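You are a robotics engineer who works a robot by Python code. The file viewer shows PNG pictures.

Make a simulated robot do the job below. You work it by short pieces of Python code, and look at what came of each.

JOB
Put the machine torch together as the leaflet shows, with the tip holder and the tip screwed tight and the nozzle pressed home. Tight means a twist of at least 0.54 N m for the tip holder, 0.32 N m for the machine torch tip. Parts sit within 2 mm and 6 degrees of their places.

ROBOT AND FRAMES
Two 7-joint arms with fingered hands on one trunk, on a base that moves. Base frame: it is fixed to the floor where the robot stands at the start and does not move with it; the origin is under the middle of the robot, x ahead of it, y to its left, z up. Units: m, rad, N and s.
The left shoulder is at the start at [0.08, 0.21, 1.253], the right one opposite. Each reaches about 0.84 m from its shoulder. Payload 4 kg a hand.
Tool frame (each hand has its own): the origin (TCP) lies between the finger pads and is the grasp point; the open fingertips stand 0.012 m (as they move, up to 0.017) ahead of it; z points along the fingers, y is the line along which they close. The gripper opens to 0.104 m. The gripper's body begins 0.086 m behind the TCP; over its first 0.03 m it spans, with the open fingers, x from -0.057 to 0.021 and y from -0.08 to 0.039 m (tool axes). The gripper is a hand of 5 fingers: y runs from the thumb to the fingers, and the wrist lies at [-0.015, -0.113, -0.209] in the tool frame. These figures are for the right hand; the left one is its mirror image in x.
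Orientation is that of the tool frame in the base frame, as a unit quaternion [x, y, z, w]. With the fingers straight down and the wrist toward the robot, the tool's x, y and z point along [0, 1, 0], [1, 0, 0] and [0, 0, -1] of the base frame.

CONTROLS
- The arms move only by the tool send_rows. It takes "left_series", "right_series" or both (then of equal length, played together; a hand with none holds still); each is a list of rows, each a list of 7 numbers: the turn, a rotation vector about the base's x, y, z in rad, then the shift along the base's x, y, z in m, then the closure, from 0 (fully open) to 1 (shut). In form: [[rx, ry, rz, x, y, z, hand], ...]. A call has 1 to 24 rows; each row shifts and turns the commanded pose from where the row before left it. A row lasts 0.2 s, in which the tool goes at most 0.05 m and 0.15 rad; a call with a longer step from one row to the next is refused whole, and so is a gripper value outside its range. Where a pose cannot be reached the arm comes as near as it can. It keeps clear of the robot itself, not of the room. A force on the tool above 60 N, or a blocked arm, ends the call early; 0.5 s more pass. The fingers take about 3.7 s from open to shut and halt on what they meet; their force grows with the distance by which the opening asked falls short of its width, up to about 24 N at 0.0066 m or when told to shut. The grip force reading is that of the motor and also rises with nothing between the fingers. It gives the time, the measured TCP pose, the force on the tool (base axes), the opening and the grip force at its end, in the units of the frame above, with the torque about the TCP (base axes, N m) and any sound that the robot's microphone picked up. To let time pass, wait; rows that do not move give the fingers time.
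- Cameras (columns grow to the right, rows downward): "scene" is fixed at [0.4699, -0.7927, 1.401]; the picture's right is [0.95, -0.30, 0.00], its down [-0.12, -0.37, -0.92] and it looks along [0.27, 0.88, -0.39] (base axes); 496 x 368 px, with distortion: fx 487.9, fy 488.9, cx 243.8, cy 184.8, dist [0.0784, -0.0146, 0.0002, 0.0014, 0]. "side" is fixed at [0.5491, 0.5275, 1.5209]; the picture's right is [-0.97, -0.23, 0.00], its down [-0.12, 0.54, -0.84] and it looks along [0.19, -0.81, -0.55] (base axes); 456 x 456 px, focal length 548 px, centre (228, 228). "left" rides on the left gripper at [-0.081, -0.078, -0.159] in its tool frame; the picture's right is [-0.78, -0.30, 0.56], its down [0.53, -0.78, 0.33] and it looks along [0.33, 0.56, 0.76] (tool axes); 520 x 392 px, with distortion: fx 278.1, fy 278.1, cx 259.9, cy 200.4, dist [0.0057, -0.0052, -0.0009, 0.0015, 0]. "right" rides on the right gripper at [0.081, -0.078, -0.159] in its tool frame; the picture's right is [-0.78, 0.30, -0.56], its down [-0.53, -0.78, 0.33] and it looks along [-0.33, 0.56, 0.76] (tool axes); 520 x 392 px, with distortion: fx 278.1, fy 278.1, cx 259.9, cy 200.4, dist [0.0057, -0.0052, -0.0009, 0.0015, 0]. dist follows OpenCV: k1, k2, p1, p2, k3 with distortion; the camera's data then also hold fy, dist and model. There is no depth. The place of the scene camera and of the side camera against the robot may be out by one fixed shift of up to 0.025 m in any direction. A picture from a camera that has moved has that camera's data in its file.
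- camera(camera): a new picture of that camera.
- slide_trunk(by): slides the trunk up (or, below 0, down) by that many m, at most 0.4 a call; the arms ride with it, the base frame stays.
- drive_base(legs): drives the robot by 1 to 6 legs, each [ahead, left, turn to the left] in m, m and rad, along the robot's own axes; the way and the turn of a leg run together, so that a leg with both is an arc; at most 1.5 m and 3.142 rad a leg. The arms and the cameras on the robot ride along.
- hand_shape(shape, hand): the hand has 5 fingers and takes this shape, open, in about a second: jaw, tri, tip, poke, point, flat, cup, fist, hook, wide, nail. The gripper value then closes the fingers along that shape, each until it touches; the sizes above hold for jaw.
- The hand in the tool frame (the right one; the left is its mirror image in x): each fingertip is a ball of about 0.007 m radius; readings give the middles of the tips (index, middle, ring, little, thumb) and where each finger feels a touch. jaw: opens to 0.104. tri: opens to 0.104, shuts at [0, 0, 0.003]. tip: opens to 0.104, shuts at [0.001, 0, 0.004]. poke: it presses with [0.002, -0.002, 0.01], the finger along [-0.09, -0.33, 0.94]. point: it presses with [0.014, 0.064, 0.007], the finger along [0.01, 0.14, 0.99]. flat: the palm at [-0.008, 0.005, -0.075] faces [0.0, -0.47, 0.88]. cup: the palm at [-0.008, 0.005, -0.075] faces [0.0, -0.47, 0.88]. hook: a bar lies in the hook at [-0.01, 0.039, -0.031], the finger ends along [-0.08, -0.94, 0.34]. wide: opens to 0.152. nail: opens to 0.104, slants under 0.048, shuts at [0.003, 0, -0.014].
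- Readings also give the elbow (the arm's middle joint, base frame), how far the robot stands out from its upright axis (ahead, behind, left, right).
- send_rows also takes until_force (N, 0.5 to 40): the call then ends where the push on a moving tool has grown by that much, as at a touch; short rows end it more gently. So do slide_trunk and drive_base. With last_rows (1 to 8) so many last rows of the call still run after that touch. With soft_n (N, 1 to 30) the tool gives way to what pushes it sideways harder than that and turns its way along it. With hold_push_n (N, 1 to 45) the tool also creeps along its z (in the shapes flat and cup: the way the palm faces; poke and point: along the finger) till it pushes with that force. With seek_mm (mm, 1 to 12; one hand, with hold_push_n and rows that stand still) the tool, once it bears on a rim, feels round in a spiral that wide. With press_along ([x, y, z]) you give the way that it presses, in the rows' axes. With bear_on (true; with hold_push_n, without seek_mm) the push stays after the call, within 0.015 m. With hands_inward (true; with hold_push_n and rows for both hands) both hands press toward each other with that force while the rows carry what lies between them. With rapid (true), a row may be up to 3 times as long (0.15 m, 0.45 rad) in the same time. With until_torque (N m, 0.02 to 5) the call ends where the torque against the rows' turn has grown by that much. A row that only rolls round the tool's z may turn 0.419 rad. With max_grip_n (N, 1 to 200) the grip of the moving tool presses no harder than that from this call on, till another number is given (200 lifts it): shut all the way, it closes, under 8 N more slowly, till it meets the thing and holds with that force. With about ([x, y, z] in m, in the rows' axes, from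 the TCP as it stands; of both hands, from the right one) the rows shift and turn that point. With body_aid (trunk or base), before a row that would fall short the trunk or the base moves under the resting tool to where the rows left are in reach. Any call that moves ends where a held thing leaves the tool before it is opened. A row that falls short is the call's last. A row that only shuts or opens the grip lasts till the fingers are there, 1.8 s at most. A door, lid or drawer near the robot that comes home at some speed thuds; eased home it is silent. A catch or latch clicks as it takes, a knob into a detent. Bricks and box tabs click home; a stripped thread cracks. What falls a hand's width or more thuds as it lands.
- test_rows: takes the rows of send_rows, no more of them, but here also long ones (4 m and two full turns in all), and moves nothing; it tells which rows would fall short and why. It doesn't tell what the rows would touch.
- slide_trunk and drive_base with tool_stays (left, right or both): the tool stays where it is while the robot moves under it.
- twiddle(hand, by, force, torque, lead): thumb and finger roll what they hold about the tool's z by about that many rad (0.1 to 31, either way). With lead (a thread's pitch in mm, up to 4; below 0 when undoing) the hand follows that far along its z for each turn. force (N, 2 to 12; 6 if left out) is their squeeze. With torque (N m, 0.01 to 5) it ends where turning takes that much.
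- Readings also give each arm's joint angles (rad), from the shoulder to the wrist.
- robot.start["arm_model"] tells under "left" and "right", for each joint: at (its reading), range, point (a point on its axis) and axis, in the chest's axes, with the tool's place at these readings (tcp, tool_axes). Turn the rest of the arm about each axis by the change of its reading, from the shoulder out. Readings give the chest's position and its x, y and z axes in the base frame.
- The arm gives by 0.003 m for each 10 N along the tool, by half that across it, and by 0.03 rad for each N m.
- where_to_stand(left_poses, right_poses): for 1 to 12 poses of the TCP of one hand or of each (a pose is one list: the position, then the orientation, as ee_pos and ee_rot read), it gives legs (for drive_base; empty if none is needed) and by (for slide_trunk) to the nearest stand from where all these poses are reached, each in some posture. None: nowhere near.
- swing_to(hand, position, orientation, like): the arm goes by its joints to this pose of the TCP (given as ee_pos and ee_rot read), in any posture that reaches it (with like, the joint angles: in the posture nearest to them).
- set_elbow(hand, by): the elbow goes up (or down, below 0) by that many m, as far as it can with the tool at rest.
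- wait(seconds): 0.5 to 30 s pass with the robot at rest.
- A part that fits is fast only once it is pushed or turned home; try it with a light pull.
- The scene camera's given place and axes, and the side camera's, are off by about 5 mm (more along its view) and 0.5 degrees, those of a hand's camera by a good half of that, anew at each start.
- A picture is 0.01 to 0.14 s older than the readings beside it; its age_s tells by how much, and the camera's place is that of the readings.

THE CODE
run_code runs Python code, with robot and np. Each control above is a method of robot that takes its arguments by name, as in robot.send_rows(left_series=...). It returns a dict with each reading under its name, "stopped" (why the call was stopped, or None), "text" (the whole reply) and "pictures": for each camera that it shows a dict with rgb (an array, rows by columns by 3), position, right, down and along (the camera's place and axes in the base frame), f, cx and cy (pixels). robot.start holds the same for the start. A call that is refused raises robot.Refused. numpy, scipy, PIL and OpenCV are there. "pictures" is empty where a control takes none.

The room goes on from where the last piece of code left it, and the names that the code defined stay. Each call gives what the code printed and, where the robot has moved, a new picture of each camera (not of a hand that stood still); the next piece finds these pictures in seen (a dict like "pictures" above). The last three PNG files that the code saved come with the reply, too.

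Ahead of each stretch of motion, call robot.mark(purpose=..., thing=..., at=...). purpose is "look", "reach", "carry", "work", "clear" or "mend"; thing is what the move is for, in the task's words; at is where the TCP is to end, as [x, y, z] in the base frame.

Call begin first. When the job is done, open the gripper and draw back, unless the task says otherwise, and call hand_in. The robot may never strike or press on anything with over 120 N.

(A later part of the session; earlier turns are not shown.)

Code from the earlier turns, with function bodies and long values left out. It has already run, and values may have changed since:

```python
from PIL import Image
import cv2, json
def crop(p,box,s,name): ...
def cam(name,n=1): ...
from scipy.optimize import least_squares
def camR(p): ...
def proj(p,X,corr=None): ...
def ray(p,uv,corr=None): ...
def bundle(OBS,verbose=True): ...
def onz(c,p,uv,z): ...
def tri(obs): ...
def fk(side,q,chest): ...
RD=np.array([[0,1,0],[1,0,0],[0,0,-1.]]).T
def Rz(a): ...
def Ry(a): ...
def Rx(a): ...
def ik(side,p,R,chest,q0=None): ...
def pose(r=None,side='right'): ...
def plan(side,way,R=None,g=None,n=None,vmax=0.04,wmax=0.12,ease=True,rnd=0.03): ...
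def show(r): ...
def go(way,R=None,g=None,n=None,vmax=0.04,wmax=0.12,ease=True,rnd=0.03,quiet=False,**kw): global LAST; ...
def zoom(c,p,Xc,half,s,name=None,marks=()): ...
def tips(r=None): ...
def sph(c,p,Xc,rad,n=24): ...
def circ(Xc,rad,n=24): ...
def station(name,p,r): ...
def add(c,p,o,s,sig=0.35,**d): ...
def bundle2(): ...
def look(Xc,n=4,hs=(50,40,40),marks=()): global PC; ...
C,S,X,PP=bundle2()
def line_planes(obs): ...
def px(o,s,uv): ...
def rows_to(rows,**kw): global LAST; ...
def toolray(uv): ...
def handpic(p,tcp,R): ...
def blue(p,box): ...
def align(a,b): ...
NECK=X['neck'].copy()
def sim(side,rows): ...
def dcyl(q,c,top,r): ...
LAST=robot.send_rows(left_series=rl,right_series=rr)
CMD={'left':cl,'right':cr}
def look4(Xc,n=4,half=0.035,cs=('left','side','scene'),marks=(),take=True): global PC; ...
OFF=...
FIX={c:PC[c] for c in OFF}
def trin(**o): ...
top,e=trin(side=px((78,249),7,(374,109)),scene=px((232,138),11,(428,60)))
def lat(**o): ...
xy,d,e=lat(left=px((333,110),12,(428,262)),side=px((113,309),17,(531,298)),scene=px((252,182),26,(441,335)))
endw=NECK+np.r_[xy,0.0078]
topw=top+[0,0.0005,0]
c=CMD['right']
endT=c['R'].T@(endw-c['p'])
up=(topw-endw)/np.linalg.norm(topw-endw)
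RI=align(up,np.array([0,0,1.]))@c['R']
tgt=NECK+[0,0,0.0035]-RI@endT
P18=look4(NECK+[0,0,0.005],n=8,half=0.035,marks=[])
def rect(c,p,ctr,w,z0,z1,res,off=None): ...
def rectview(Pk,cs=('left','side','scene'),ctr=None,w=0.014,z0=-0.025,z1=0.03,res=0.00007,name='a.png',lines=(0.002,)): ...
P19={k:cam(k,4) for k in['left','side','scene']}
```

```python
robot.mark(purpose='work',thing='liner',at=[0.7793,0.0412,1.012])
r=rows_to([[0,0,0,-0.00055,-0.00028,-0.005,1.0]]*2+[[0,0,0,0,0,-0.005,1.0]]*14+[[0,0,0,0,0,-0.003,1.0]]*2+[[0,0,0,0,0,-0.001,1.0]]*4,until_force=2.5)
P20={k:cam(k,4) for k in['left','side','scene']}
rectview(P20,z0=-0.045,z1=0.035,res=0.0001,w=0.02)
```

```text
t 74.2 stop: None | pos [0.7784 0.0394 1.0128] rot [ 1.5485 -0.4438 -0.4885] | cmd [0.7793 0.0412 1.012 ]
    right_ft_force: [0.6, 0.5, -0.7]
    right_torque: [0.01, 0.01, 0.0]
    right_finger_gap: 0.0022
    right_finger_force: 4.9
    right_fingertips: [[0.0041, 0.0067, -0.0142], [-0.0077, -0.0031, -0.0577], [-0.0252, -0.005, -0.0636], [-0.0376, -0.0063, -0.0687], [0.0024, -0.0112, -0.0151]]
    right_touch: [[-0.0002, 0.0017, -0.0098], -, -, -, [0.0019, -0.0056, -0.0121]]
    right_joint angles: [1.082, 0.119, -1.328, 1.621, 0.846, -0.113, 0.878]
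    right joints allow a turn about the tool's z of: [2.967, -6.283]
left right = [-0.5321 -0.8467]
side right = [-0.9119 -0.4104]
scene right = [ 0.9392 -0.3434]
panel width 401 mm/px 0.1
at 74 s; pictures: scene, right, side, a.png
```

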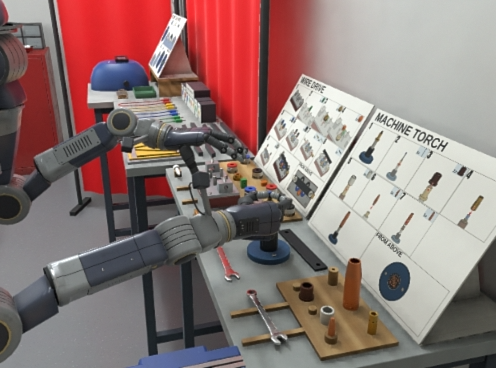

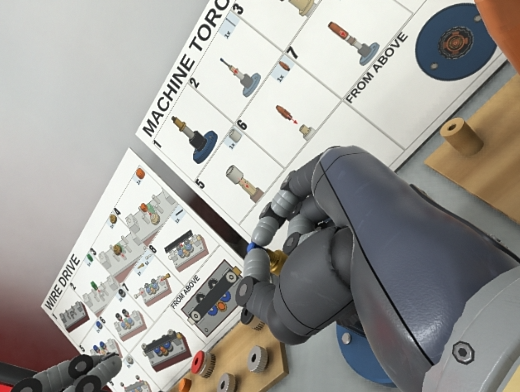

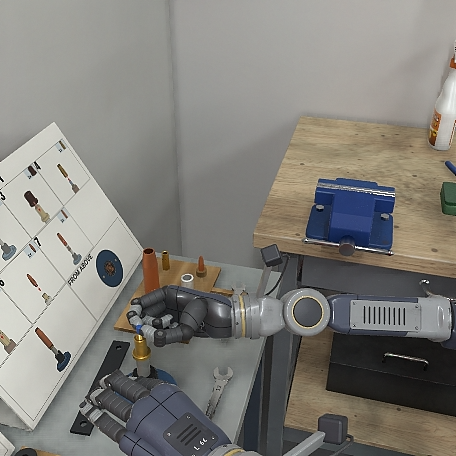

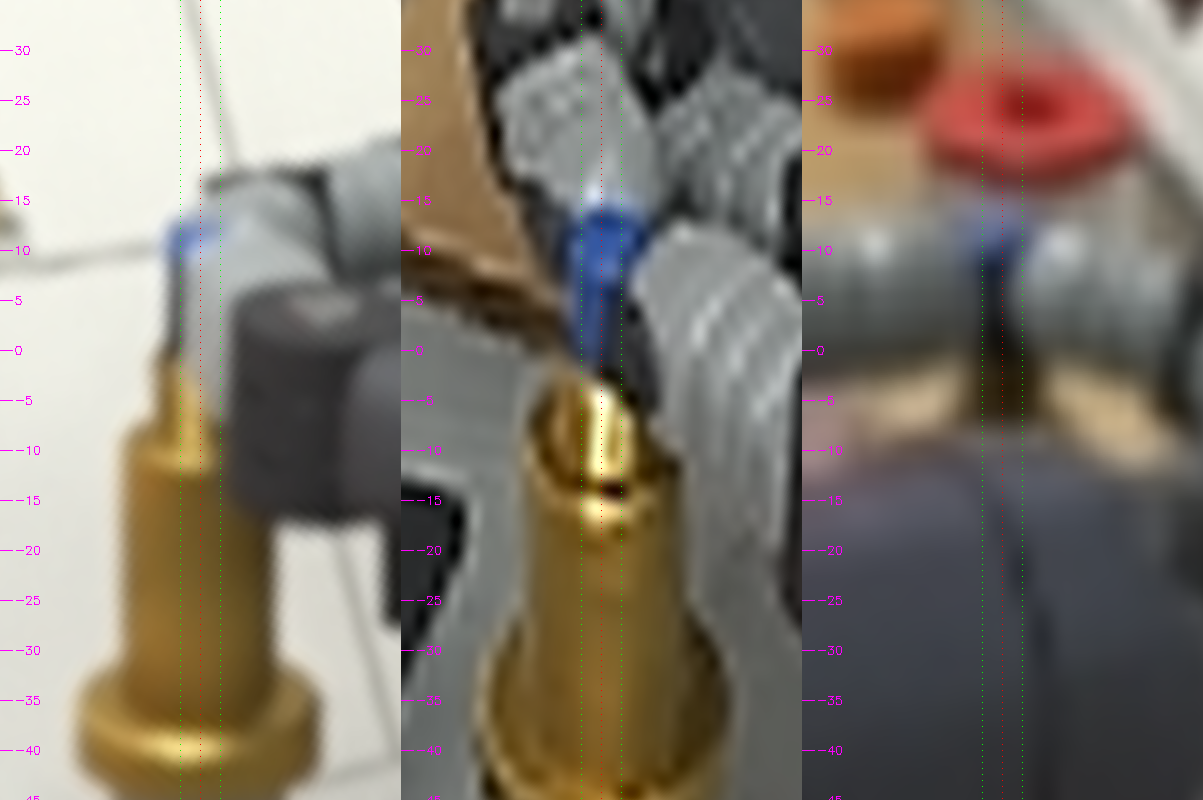

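```python
c=CMD['right']; c['p']=c['p']+[-0.0005,-0.0015,-0.0007]
back=c['p']-0.045*c['R'][:,2]+[0,0,0.012]
robot.mark(purpose='clear',thing='liner',at=[float(v) for v in back])
go(c['p'],g=0.78,n=1,quiet=True,max_grip_n=12)
RG=Rz(-0.2)@RD
robot.mark(purpose='reach',thing='insulator',at=[0.772,-0.135,0.985])
go([back,[0.755,-0.06,1.03],[0.772,-0.135,0.985]],RG,g=0.5,n=20,rnd=0.03)
LAST=robot.hand_shape(shape='tri',hand='right'); CMD['right']['g']=0
P21={k:cam(k,4) for k in['right','left','side','scene']}; R21=LAST
rectview(P21,z0=-0.045,z1=0.02,res=0.0001,w=0.02)
zoom('right',P21['right'],[0.79,-0.16,0.9],75,7,'b.png');
```

```text
t 80.7 stop: None | pos [ 0.7709 -0.134   0.9858] rot [ 0.0057  0.0028 -0.1998] | cmd [ 0.772 -0.135  0.985]
    right_ft_force: [-0.6, -0.2, -0.3]
    right_torque: [0.0, 0.01, 0.01]
    right_finger_gap: 0.0523
    right_finger_force: 0.0
    right_fingertips: [[-0.0001, 0.0332, -0.0105], [-0.0081, -0.0035, -0.0483], [-0.0248, -0.0071, -0.0562], [-0.0366, -0.0083, -0.0615], [0.0001, -0.0351, -0.0127]]
    right_joint angles: [0.822, 1.026, -1.243, 1.644, 0.555, -1.438, 0.798]
    right joints allow a turn about the tool's z of: [2.443, -2.618]
left right = [-0.5304 -0.8478]
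side right = [-0.9119 -0.4104]
scene right = [ 0.9392 -0.3434]
panel width 401 mm/px 0.1
b.png right origin (155, 183) scale 7
at 82 s; pictures: scene, right, side, a.png, b.png
```

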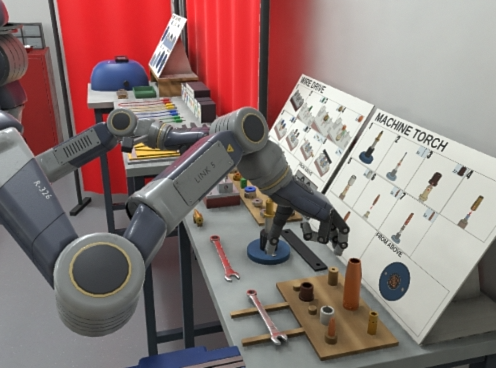

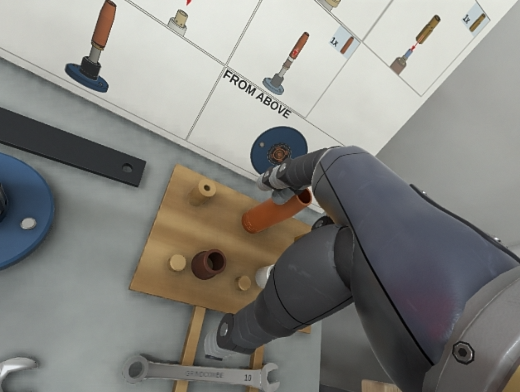

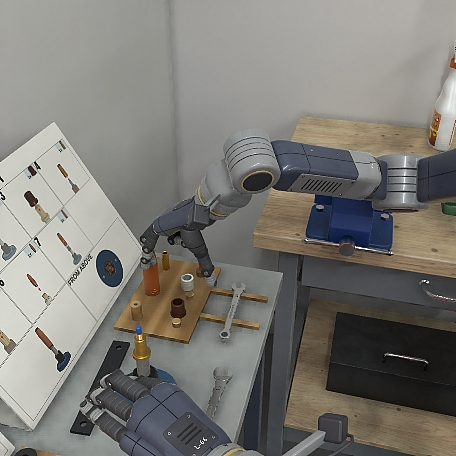

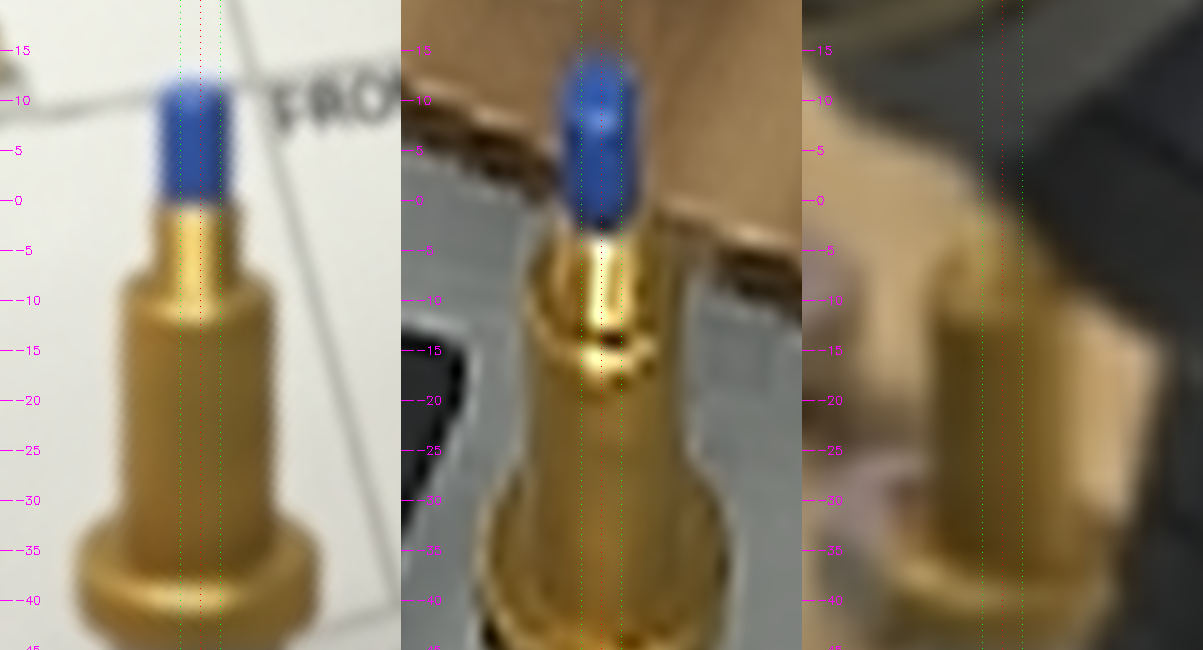

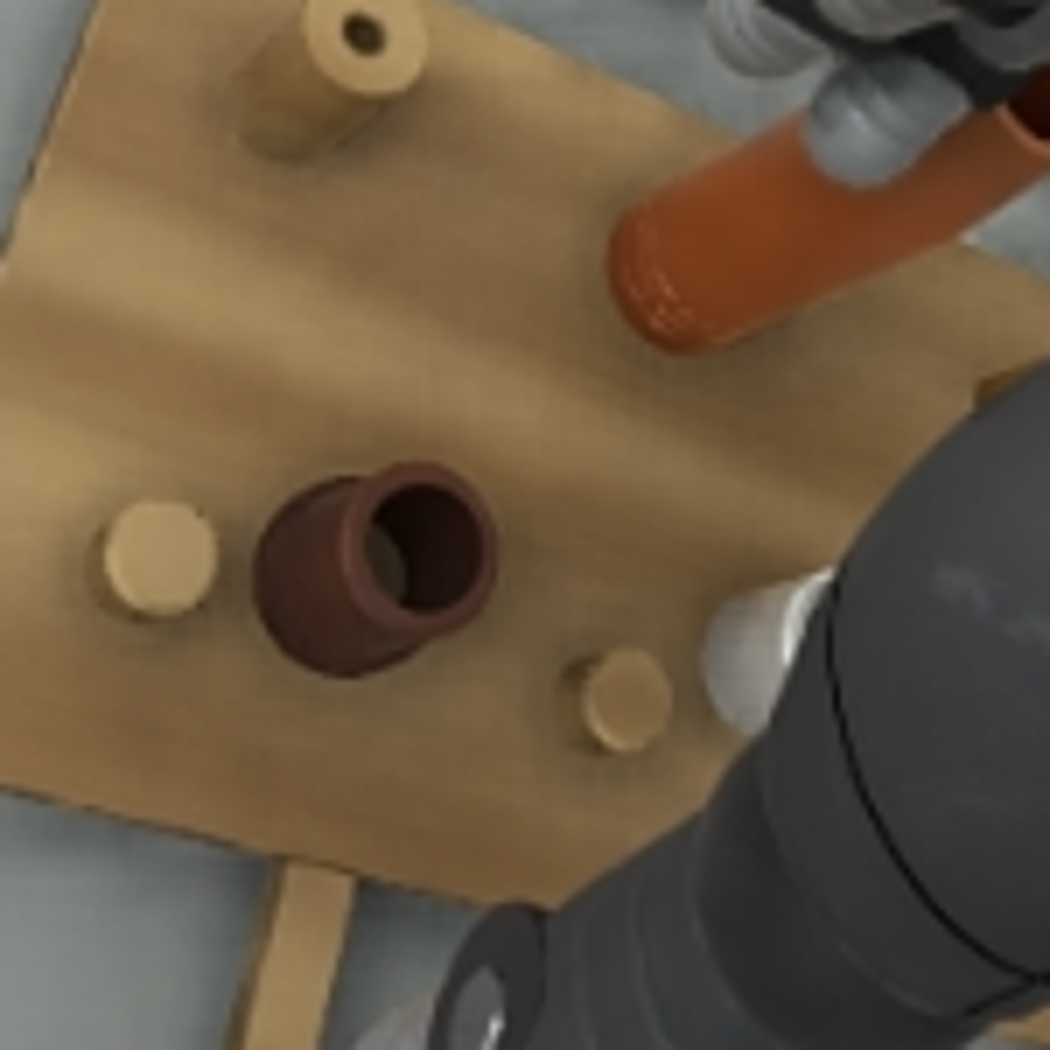

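```python
def locate(p,R,tcp0,obs,sig=0.001):
    def f(x):
        h=handpic(p,x,R); return np.r_[np.concatenate([(proj(h,X[k] if isinstance(k,str) else k,C['right'])[0]-uv)/0.35 for k,uv in obs]),(x-tcp0)/sig]
    s=least_squares(f,tcp0); print('located',s.x,'vs',tcp0,'res',np.round(s.fun[:-3]*.35,2)); return s.x
o=(155,183)
print(LAST['right_elbow'],LAST['chest position'])
tcp=locate(P21['right'],pose()[1],pose()[0],[('lsth',px(o,7,(363,33))),('p1',px(o,7,(161,557))),('p2',px(o,7,(627,700))),('brown',px(o,7,(421,548))),('s2',(29,223))])
CMD['right']['p']=tcp; CMD['right']['R']=pose()[1]
tg=np.r_[X['brown'][:2],X['brown'][2]-0.009+0.0035]-RG@np.array([-0.0003,0.001,0])
robot.mark(purpose='reach',thing='insulator',at=[float(v) for v in tg])
go([tg+[-0.003,0.002,0.045],tg],RG,g=0.62,n=12,rnd=0.02); print(LAST['right_elbow'])
P22=look4(tg,cs=('right','side','scene'),half=0.04)
```

```text
[0.4403, -0.3076, 1.0894] [0.2037, 0.0974, 1.2529]
located [ 0.7715 -0.1351  0.9863] vs [ 0.7709 -0.134   0.9858] res [-0.14  0.41  0.09 -0.13 -0.3  -0.19  0.6   0.14 -0.12 -0.21]
t 84.6 stop: None | pos [ 0.7782 -0.1389  0.9088] rot [-0.0014 -0.0014 -0.1998] | cmd [ 0.7774 -0.1398  0.9087]
    right_ft_force: [0.4, -0.4, -1.0]
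    right_torque: [0.0, -0.01, -0.01]
    right_finger_gap: 0.0378
    right_finger_force: 0.0
    right_fingertips: [[0.0093, 0.0249, 0.0043], [-0.0092, 0.0258, 0.0028], [-0.0248, -0.0071, -0.0562], [-0.0357, -0.0077, -0.0625], [-0.0006, -0.0259, 0.0033]]
    right_joint angles: [0.853, 0.89, -1.347, 1.538, 0.424, -1.251, 0.789]
    right joints allow a turn about the tool's z of: [2.269, -2.269]
[0.415, -0.2972, 1.0627]
a.png right origin (195, 192) scale 7
b.png side origin (155, 281) scale 19
c.png scene origin (284, 265) scale 20
at 85 s; pictures: scene, right, side, a.png, b.png, c.png
```

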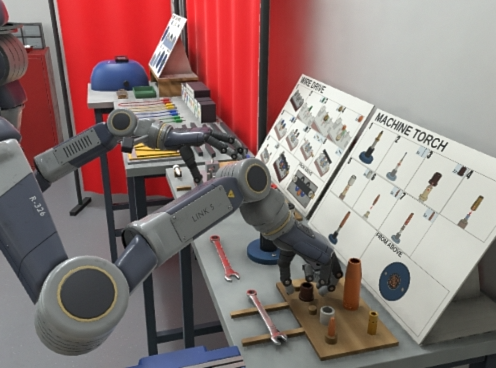

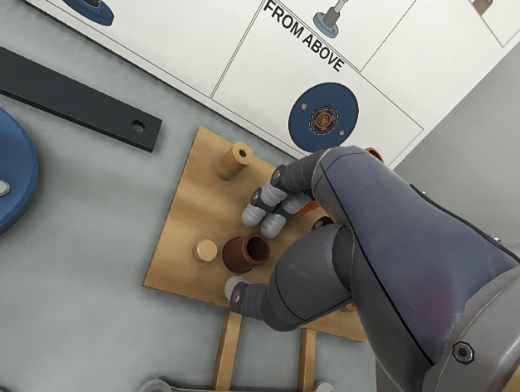

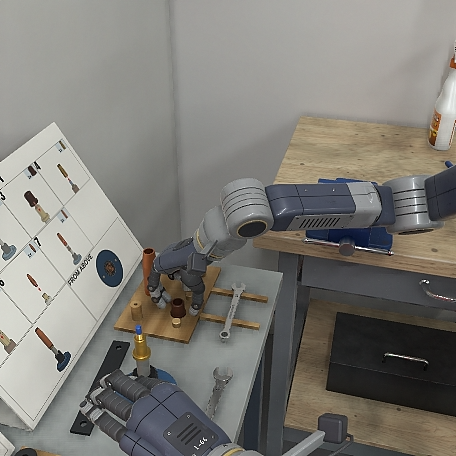

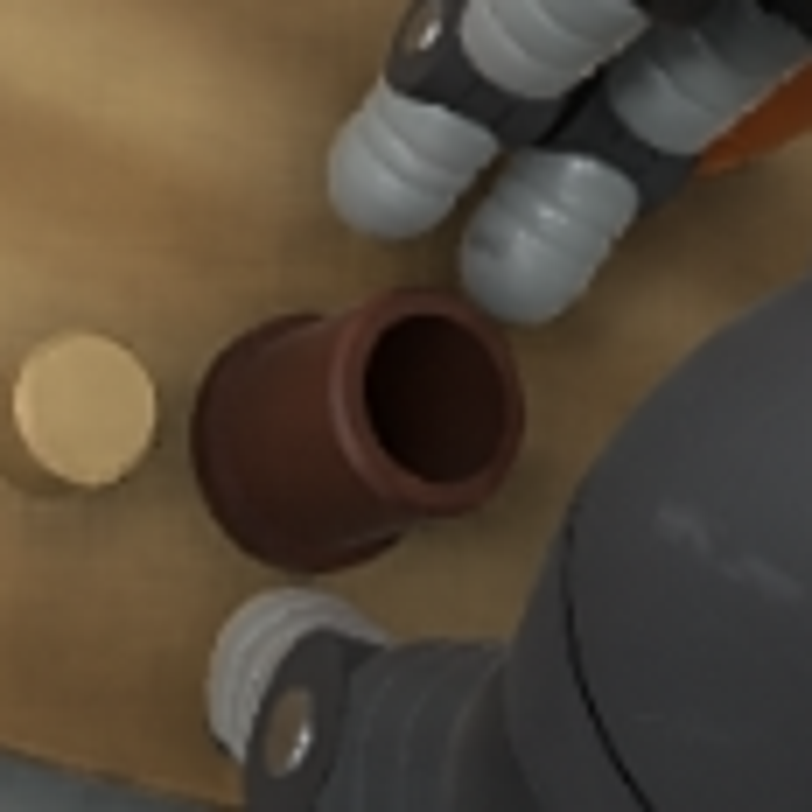

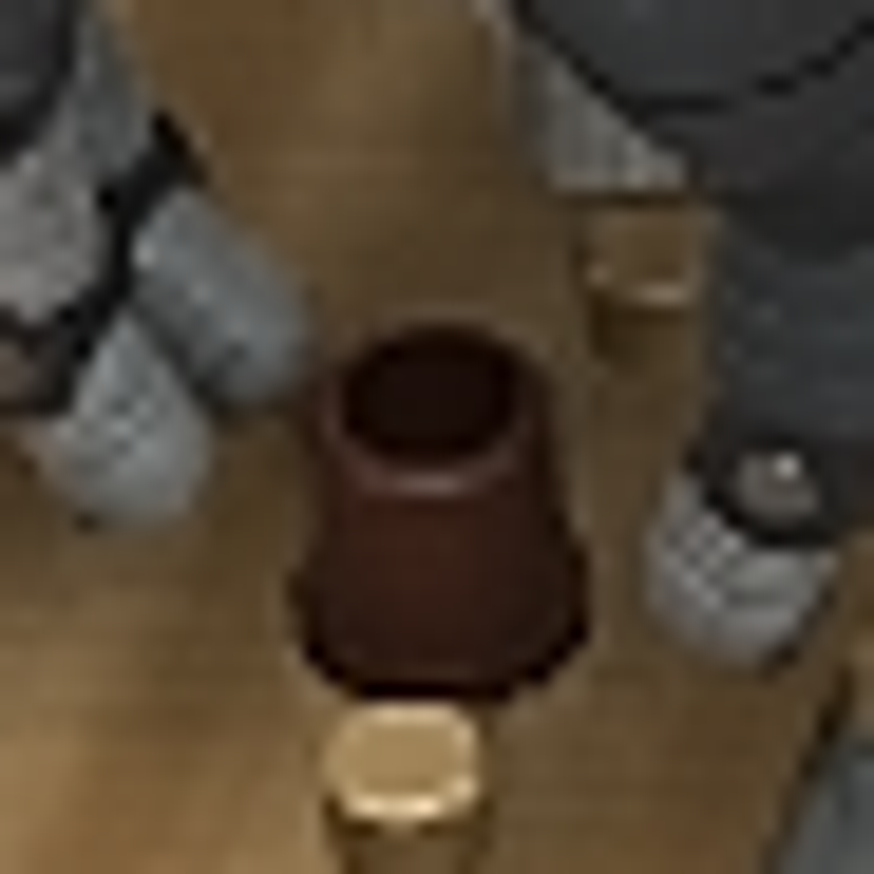

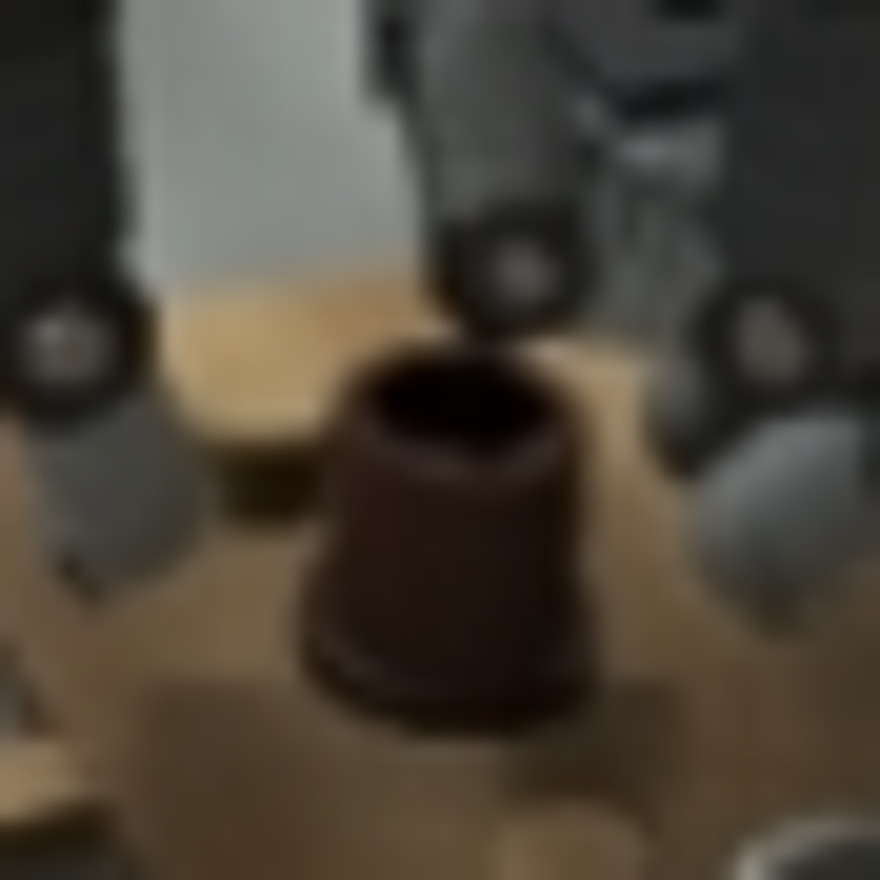

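```python
go(CMD['right']['p'],g=1.0,n=1,max_grip_n=8)
if LAST.get('right_touch') and LAST['right_finger_gap']>0.012:
    robot.mark(purpose='carry',thing='insulator',at=[0.771,0.033,1.05])
    LAST=robot.slide_trunk(by=0.08,tool_stays='left'); CMD['right']['p']=CMD['right']['p']+[0,0,0.08]; show(LAST); print(LAST['left_ee_pos'],LAST['chest position'])
P23=look4(CMD['right']['p'],cs=('right','side','scene'),half=0.04); R23=LAST
```

```text
t 86.3 stop: None | pos [ 0.7783 -0.139   0.9089] rot [-0.0014 -0.0014 -0.1998] | cmd [ 0.7774 -0.1398  0.9087]
    right_ft_force: [1.3, -0.2, -0.7]
    right_mean force: [-0.05, -0.12, 0.1]
    right_torque: [-0.03, -0.02, -0.02]
    right_finger_gap: 0.0154
    right_finger_force: 7.8
    right_fingertips: [[0.0088, 0.0135, 0.0036], [-0.0098, 0.014, 0.0044], [-0.0255, -0.0075, -0.0595], [-0.036, -0.0085, -0.0663], [-0.0002, -0.017, 0.0036]]
    right_touch: [[0.0059, 0.0083, 0.0041], [-0.0065, 0.0084, 0.0037], -, -, [-0.0009, -0.011, 0.0028]]
    right_joint angles: [0.853, 0.89, -1.347, 1.538, 0.424, -1.251, 0.789]
    right joints allow a turn about the tool's z of: [2.269, -2.269]
t 88.0 stop: None | pos [ 0.7776 -0.1398  0.9882] rot [-0.0014  0.0014 -0.1998] | cmd [ 0.7774 -0.1398  0.9887]
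    right_ft_force: [0.4, 0.0, 0.5]
    right_torque: [0.04, -0.01, 0.01]
    right_finger_gap: 0.015
    right_finger_force: 7.7
    right_fingertips: [[0.0088, 0.0135, 0.0036], [-0.0091, 0.0132, 0.0039], [-0.0254, -0.0041, -0.0662], [-0.037, -0.0057, -0.071], [0.0009, -0.0171, 0.0027]]
    right_touch: [[0.0057, 0.0085, 0.0039], [-0.0058, 0.0089, 0.0041], -, -, [0.001, -0.0111, 0.0032]]
    right_joint angles: [0.857, 0.901, -1.361, 1.534, 0.433, -1.244, 0.799]
[0.7112, 0.1779, 1.0142] [0.2037, 0.0976, 1.3335]
a.png right origin (195, 194) scale 7
b.png side origin (152, 242) scale 18
c.png scene origin (285, 224) scale 19
at 88 s; pictures: scene, right, side, a.png, b.png, c.png
```

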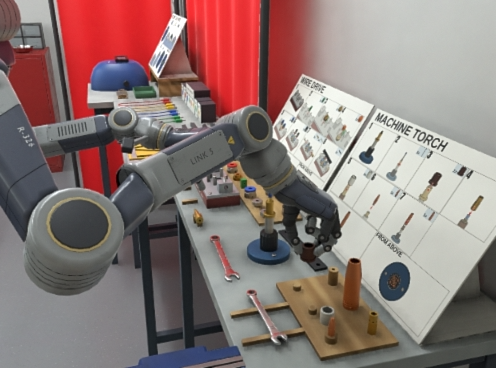

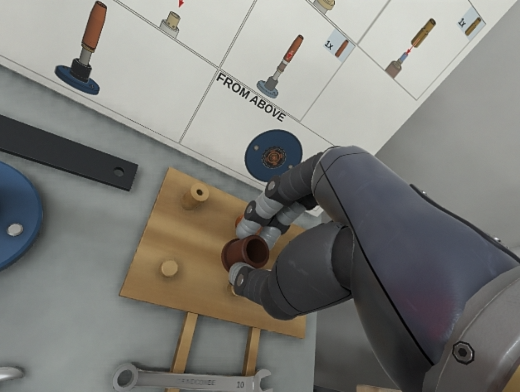

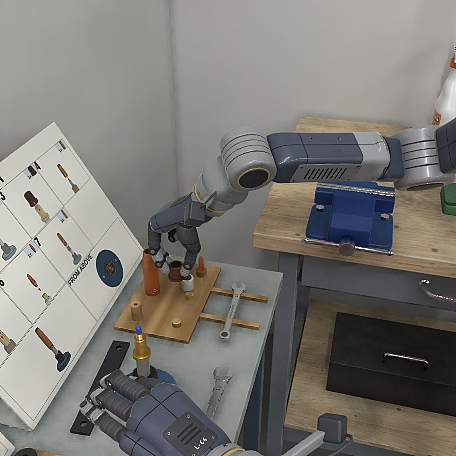

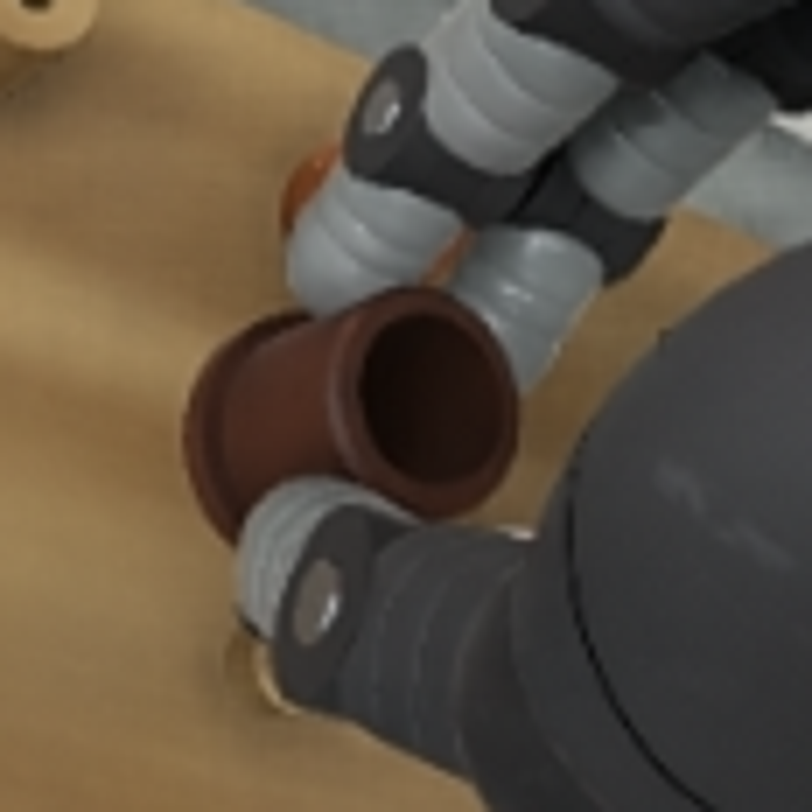

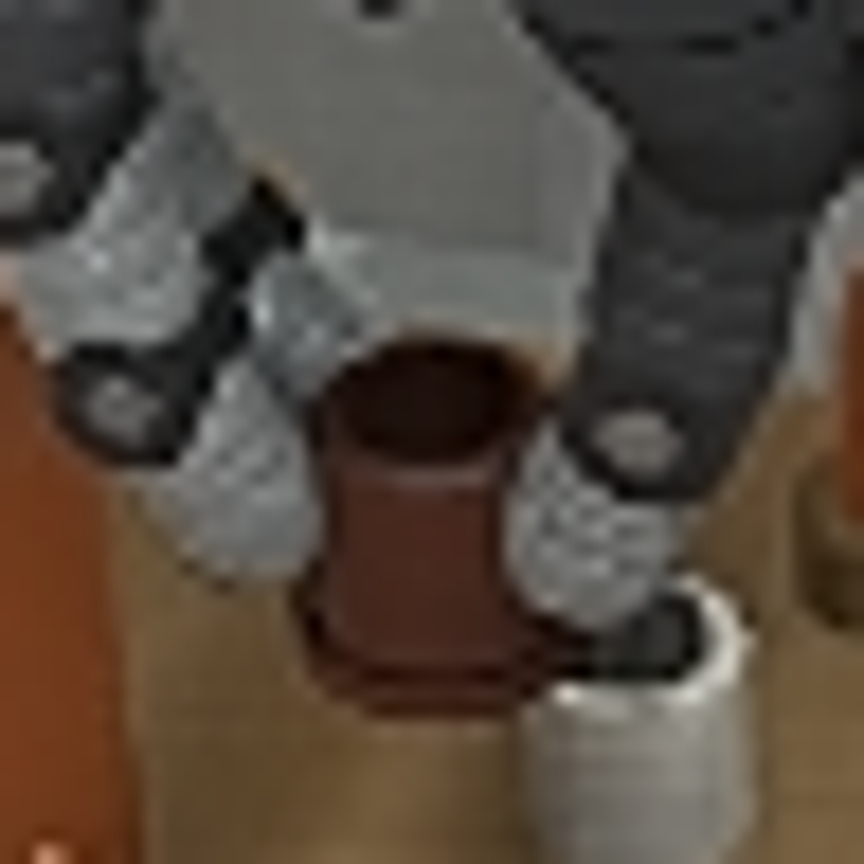

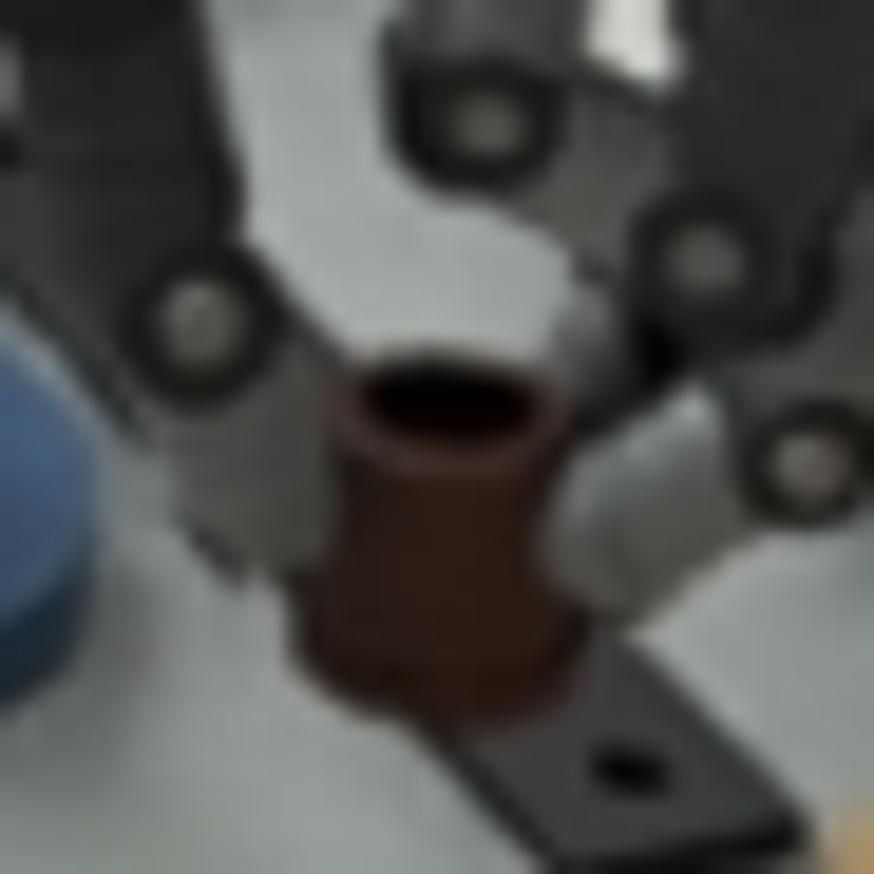

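```python
RT=Rz(0.1)@RD
tg=NECK+[0,0,0.0215-0.002]-RT@np.array([0,-0.0005,0])
robot.mark(purpose='carry',thing='insulator',at=[float(v) for v in tg])
go([[0.776,-0.09,1.062],np.r_[tg[:2],1.066],np.r_[tg[:2],1.046]],RT,n=10,rnd=0.03,quiet=True)
print(pose()[0])
r=rows_to([[0,0,0,0,0,(tg[2]-1.046)/4,1.0]]*4,until_force=3)
def views(n=4,cs=('left','side','scene'),**k):
    global PC
    PC={c:cam(c,n) for c in['right','left','side','scene']}
    if 'LP' in globals():
        for a in('position','right','down','along'): PC['left'][a]=LP[a]
    PC['right']=handpic(PC['right'],CMD['right']['p'],CMD['right']['R'])
    rectview(PC,cs=cs,**k); return PC
LP=cam('left',1)
P24=views(cs=('left','side','scene','right'),z0=-0.04,z1=0.035,res=0.0001,w=0.018,lines=(0.0075,0.0125))
```

```text
[0.7718 0.0342 1.0452]
t 91.6 stop: None | pos [0.7738 0.0343 1.026 ] rot [-0.0028  0.      0.0948] | cmd [0.7723 0.0328 1.0268]
    right_ft_force: [0.7, -0.4, -0.5]
    right_torque: [-0.02, -0.01, -0.02]
    right_finger_gap: 0.0145
    right_finger_force: 8.0
    right_fingertips: [[0.0088, 0.0135, 0.0036], [-0.0091, 0.0132, 0.0039], [-0.0254, -0.0041, -0.0662], [-0.037, -0.0057, -0.071], [0.0009, -0.0171, 0.0027]]
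    right_touch: [[0.0056, 0.0089, 0.0037], [-0.0063, 0.0092, 0.0036], -, -, [0.0003, -0.0109, 0.0032]]
    right_joint angles: [0.449, 1.009, -1.312, 1.52, 0.499, -1.326, 0.857]
    right joints allow a turn about the tool's z of: [2.094, -2.269]
left right = [-0.5277 -0.8495]
side right = [-0.9119 -0.4104]
scene right = [ 0.9392 -0.3434]
right right = [-0.6499 -0.76  ]
panel width 361 mm/px 0.1
at 92 s; pictures: scene, right, side, a.png
```

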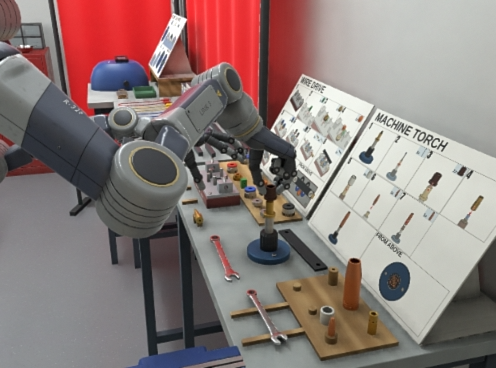

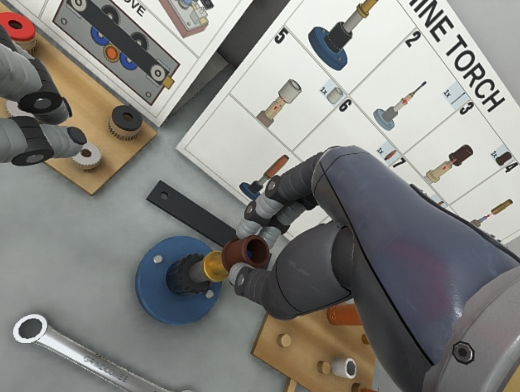

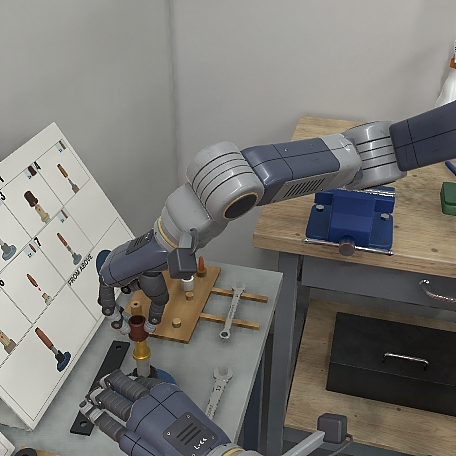

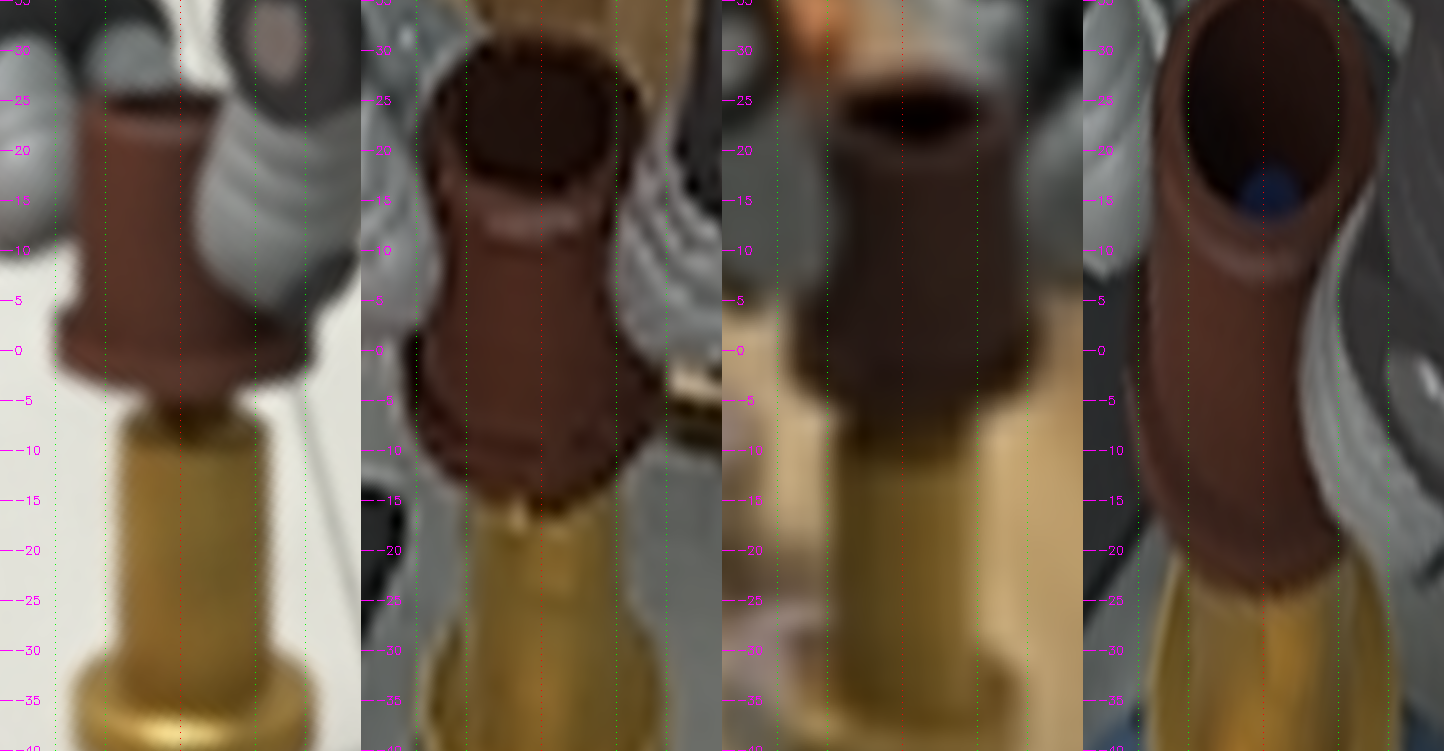

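```python
LP['position']=LP['position']-0.00155*np.array([-0.5277,-0.8495,0])-[0,0,0.0015]
robot.mark(purpose='work',thing='insulator',at=[0.7713,0.0324,0.993])
r=rows_to([[0,0,0,-0.00105,-0.00045,-0.003,1.0]]+[[0,0,0,0,0,-0.002,1.0]]*4+[[0,0,0,0,0,-0.004,1.0]]*5+[[0,0,0,0,0,-0.001,1.0]]*6,until_force=3)
P25=views(cs=('left','side','scene','right'),z0=-0.05,z1=0.02,res=0.0001,w=0.018,lines=(0.0075,0.0125))
```

```text
t 95.1 stop: stopped in row 15 (right hand): the force on the tool changed by as much as was asked; the commanded pose now lies on the row's line, as far along as the tool got | pos [0.7712 0.0333 0.9947] rot [-0.0014 -0.0014  0.0948] | cmd [0.7712 0.0333 0.9947]
    right_ft_force: [-0.3, -0.9, 0.6]
    right_torque: [0.03, 0.0, -0.02]
    right_finger_gap: 0.0139
    right_finger_force: 8.5
    right_fingertips: [[0.0088, 0.0135, 0.0036], [-0.0091, 0.0132, 0.0039], [-0.0254, -0.0041, -0.0662], [-0.037, -0.0057, -0.071], [0.0009, -0.0171, 0.0027]]
    right_touch: [[0.0059, 0.0094, 0.0041], [-0.0062, 0.0095, 0.004], -, -, [0.0009, -0.0108, 0.0041]]
    right_joint angles: [0.463, 0.956, -1.36, 1.485, 0.45, -1.255, 0.869]
    right joints allow a turn about the tool's z of: [2.094, -2.269]
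    stopped in row 15 (right hand): the force on the tool changed by as much as was asked; the commanded pose now lies on the row's line, as far along as the tool got
left right = [-0.5323 -0.8466]
side right = [-0.9119 -0.4104]
scene right = [ 0.9392 -0.3434]
right right = [-0.6518 -0.7584]
panel width 361 mm/px 0.1
at 95 s; pictures: scene, right, side, a.png
```

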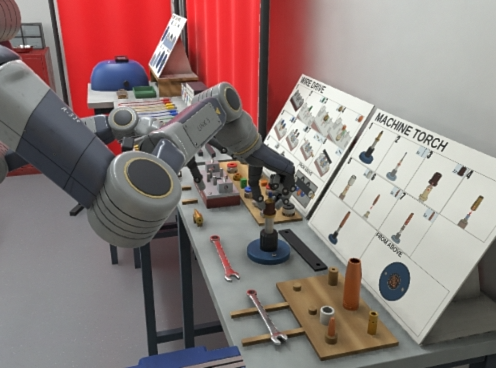

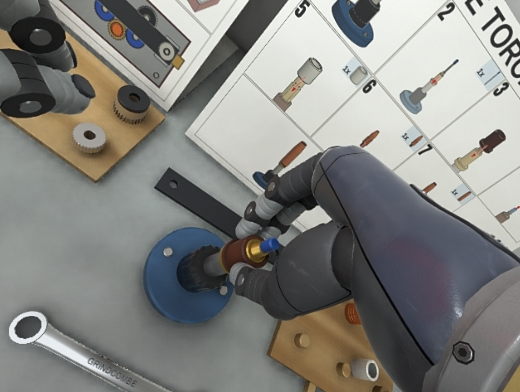

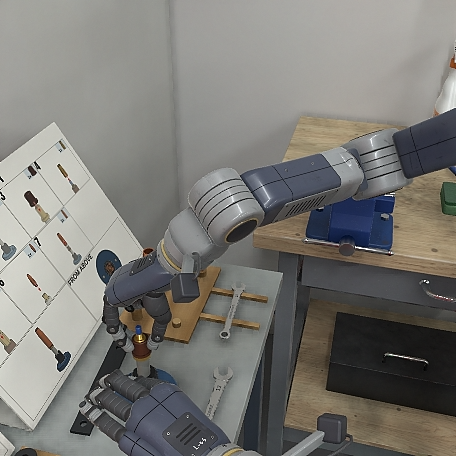

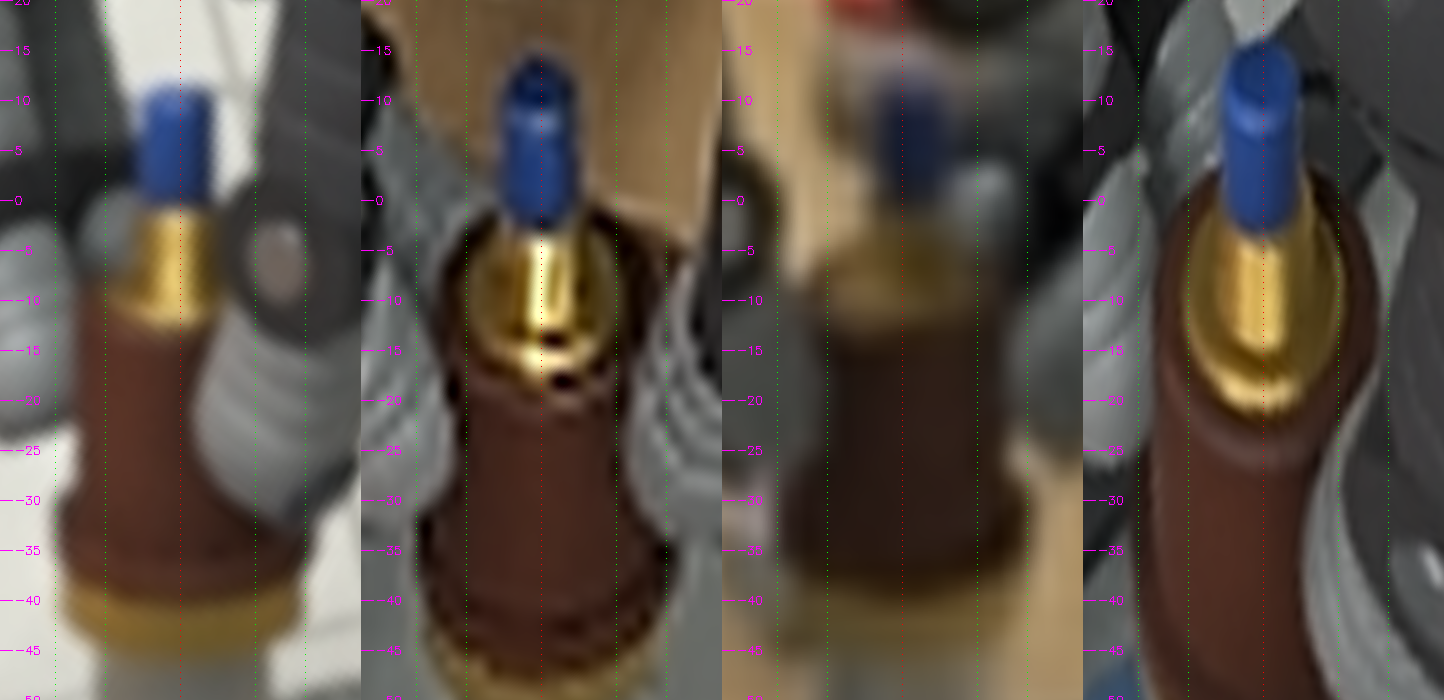

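```python
CMD['right']['p']=np.array([0.7713,0.0326,0.9942]); CMD['right']['R']=RT.copy()
robot.mark(purpose='clear',thing='insulator',at=[0.7713,0.0326,1.05])
go(CMD['right']['p'],g=0.66,n=1,quiet=True)
robot.mark(purpose='reach',thing='tip holder',at=[0.8384,-0.2536,0.921])
go([[0.7713,0.0326,1.058],[0.83,-0.235,1.04],[0.8384,-0.2536,0.98]],RD,g=0.3,n=16,rnd=0.025,quiet=True)
LAST=robot.hand_shape(shape='tip',hand='right'); CMD['right']['g']=0
go([0.8384,-0.2536,0.943],g=0.72,n=13); print(LAST['right_elbow'])
P26=look4(X['hold'],n=6,cs=('right','side','scene'),half=0.04); R26=LAST
```

```text
t 105.0 stop: None | pos [ 0.839  -0.2541  0.9431] rot [-0.0057  0.      0.    ] | cmd [ 0.8384 -0.2536  0.943 ]
    right_ft_force: [-0.6, 0.1, 0.4]
    right_torque: [0.01, 0.02, -0.02]
    right_finger_gap: 0.0278
    right_finger_force: 0.2
    right_fingertips: [[0.0001, 0.0218, 0.0041], [-0.0095, -0.0034, -0.0468], [-0.0253, -0.007, -0.056], [-0.0353, -0.0079, -0.0614], [0.0005, -0.0226, 0.0029]]
    right_joint angles: [0.86, 0.965, -1.223, 1.033, 0.815, -0.876, 0.106]
    right joints allow a turn about the tool's z of: [1.745, -1.047]
[0.4242, -0.3081, 1.1569]
a.png right origin (187, 201) scale 8
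b.png side origin (144, 231) scale 21
c.png scene origin (348, 288) scale 18
at 105 s; pictures: scene, right, side, a.png, b.png, c.png
```

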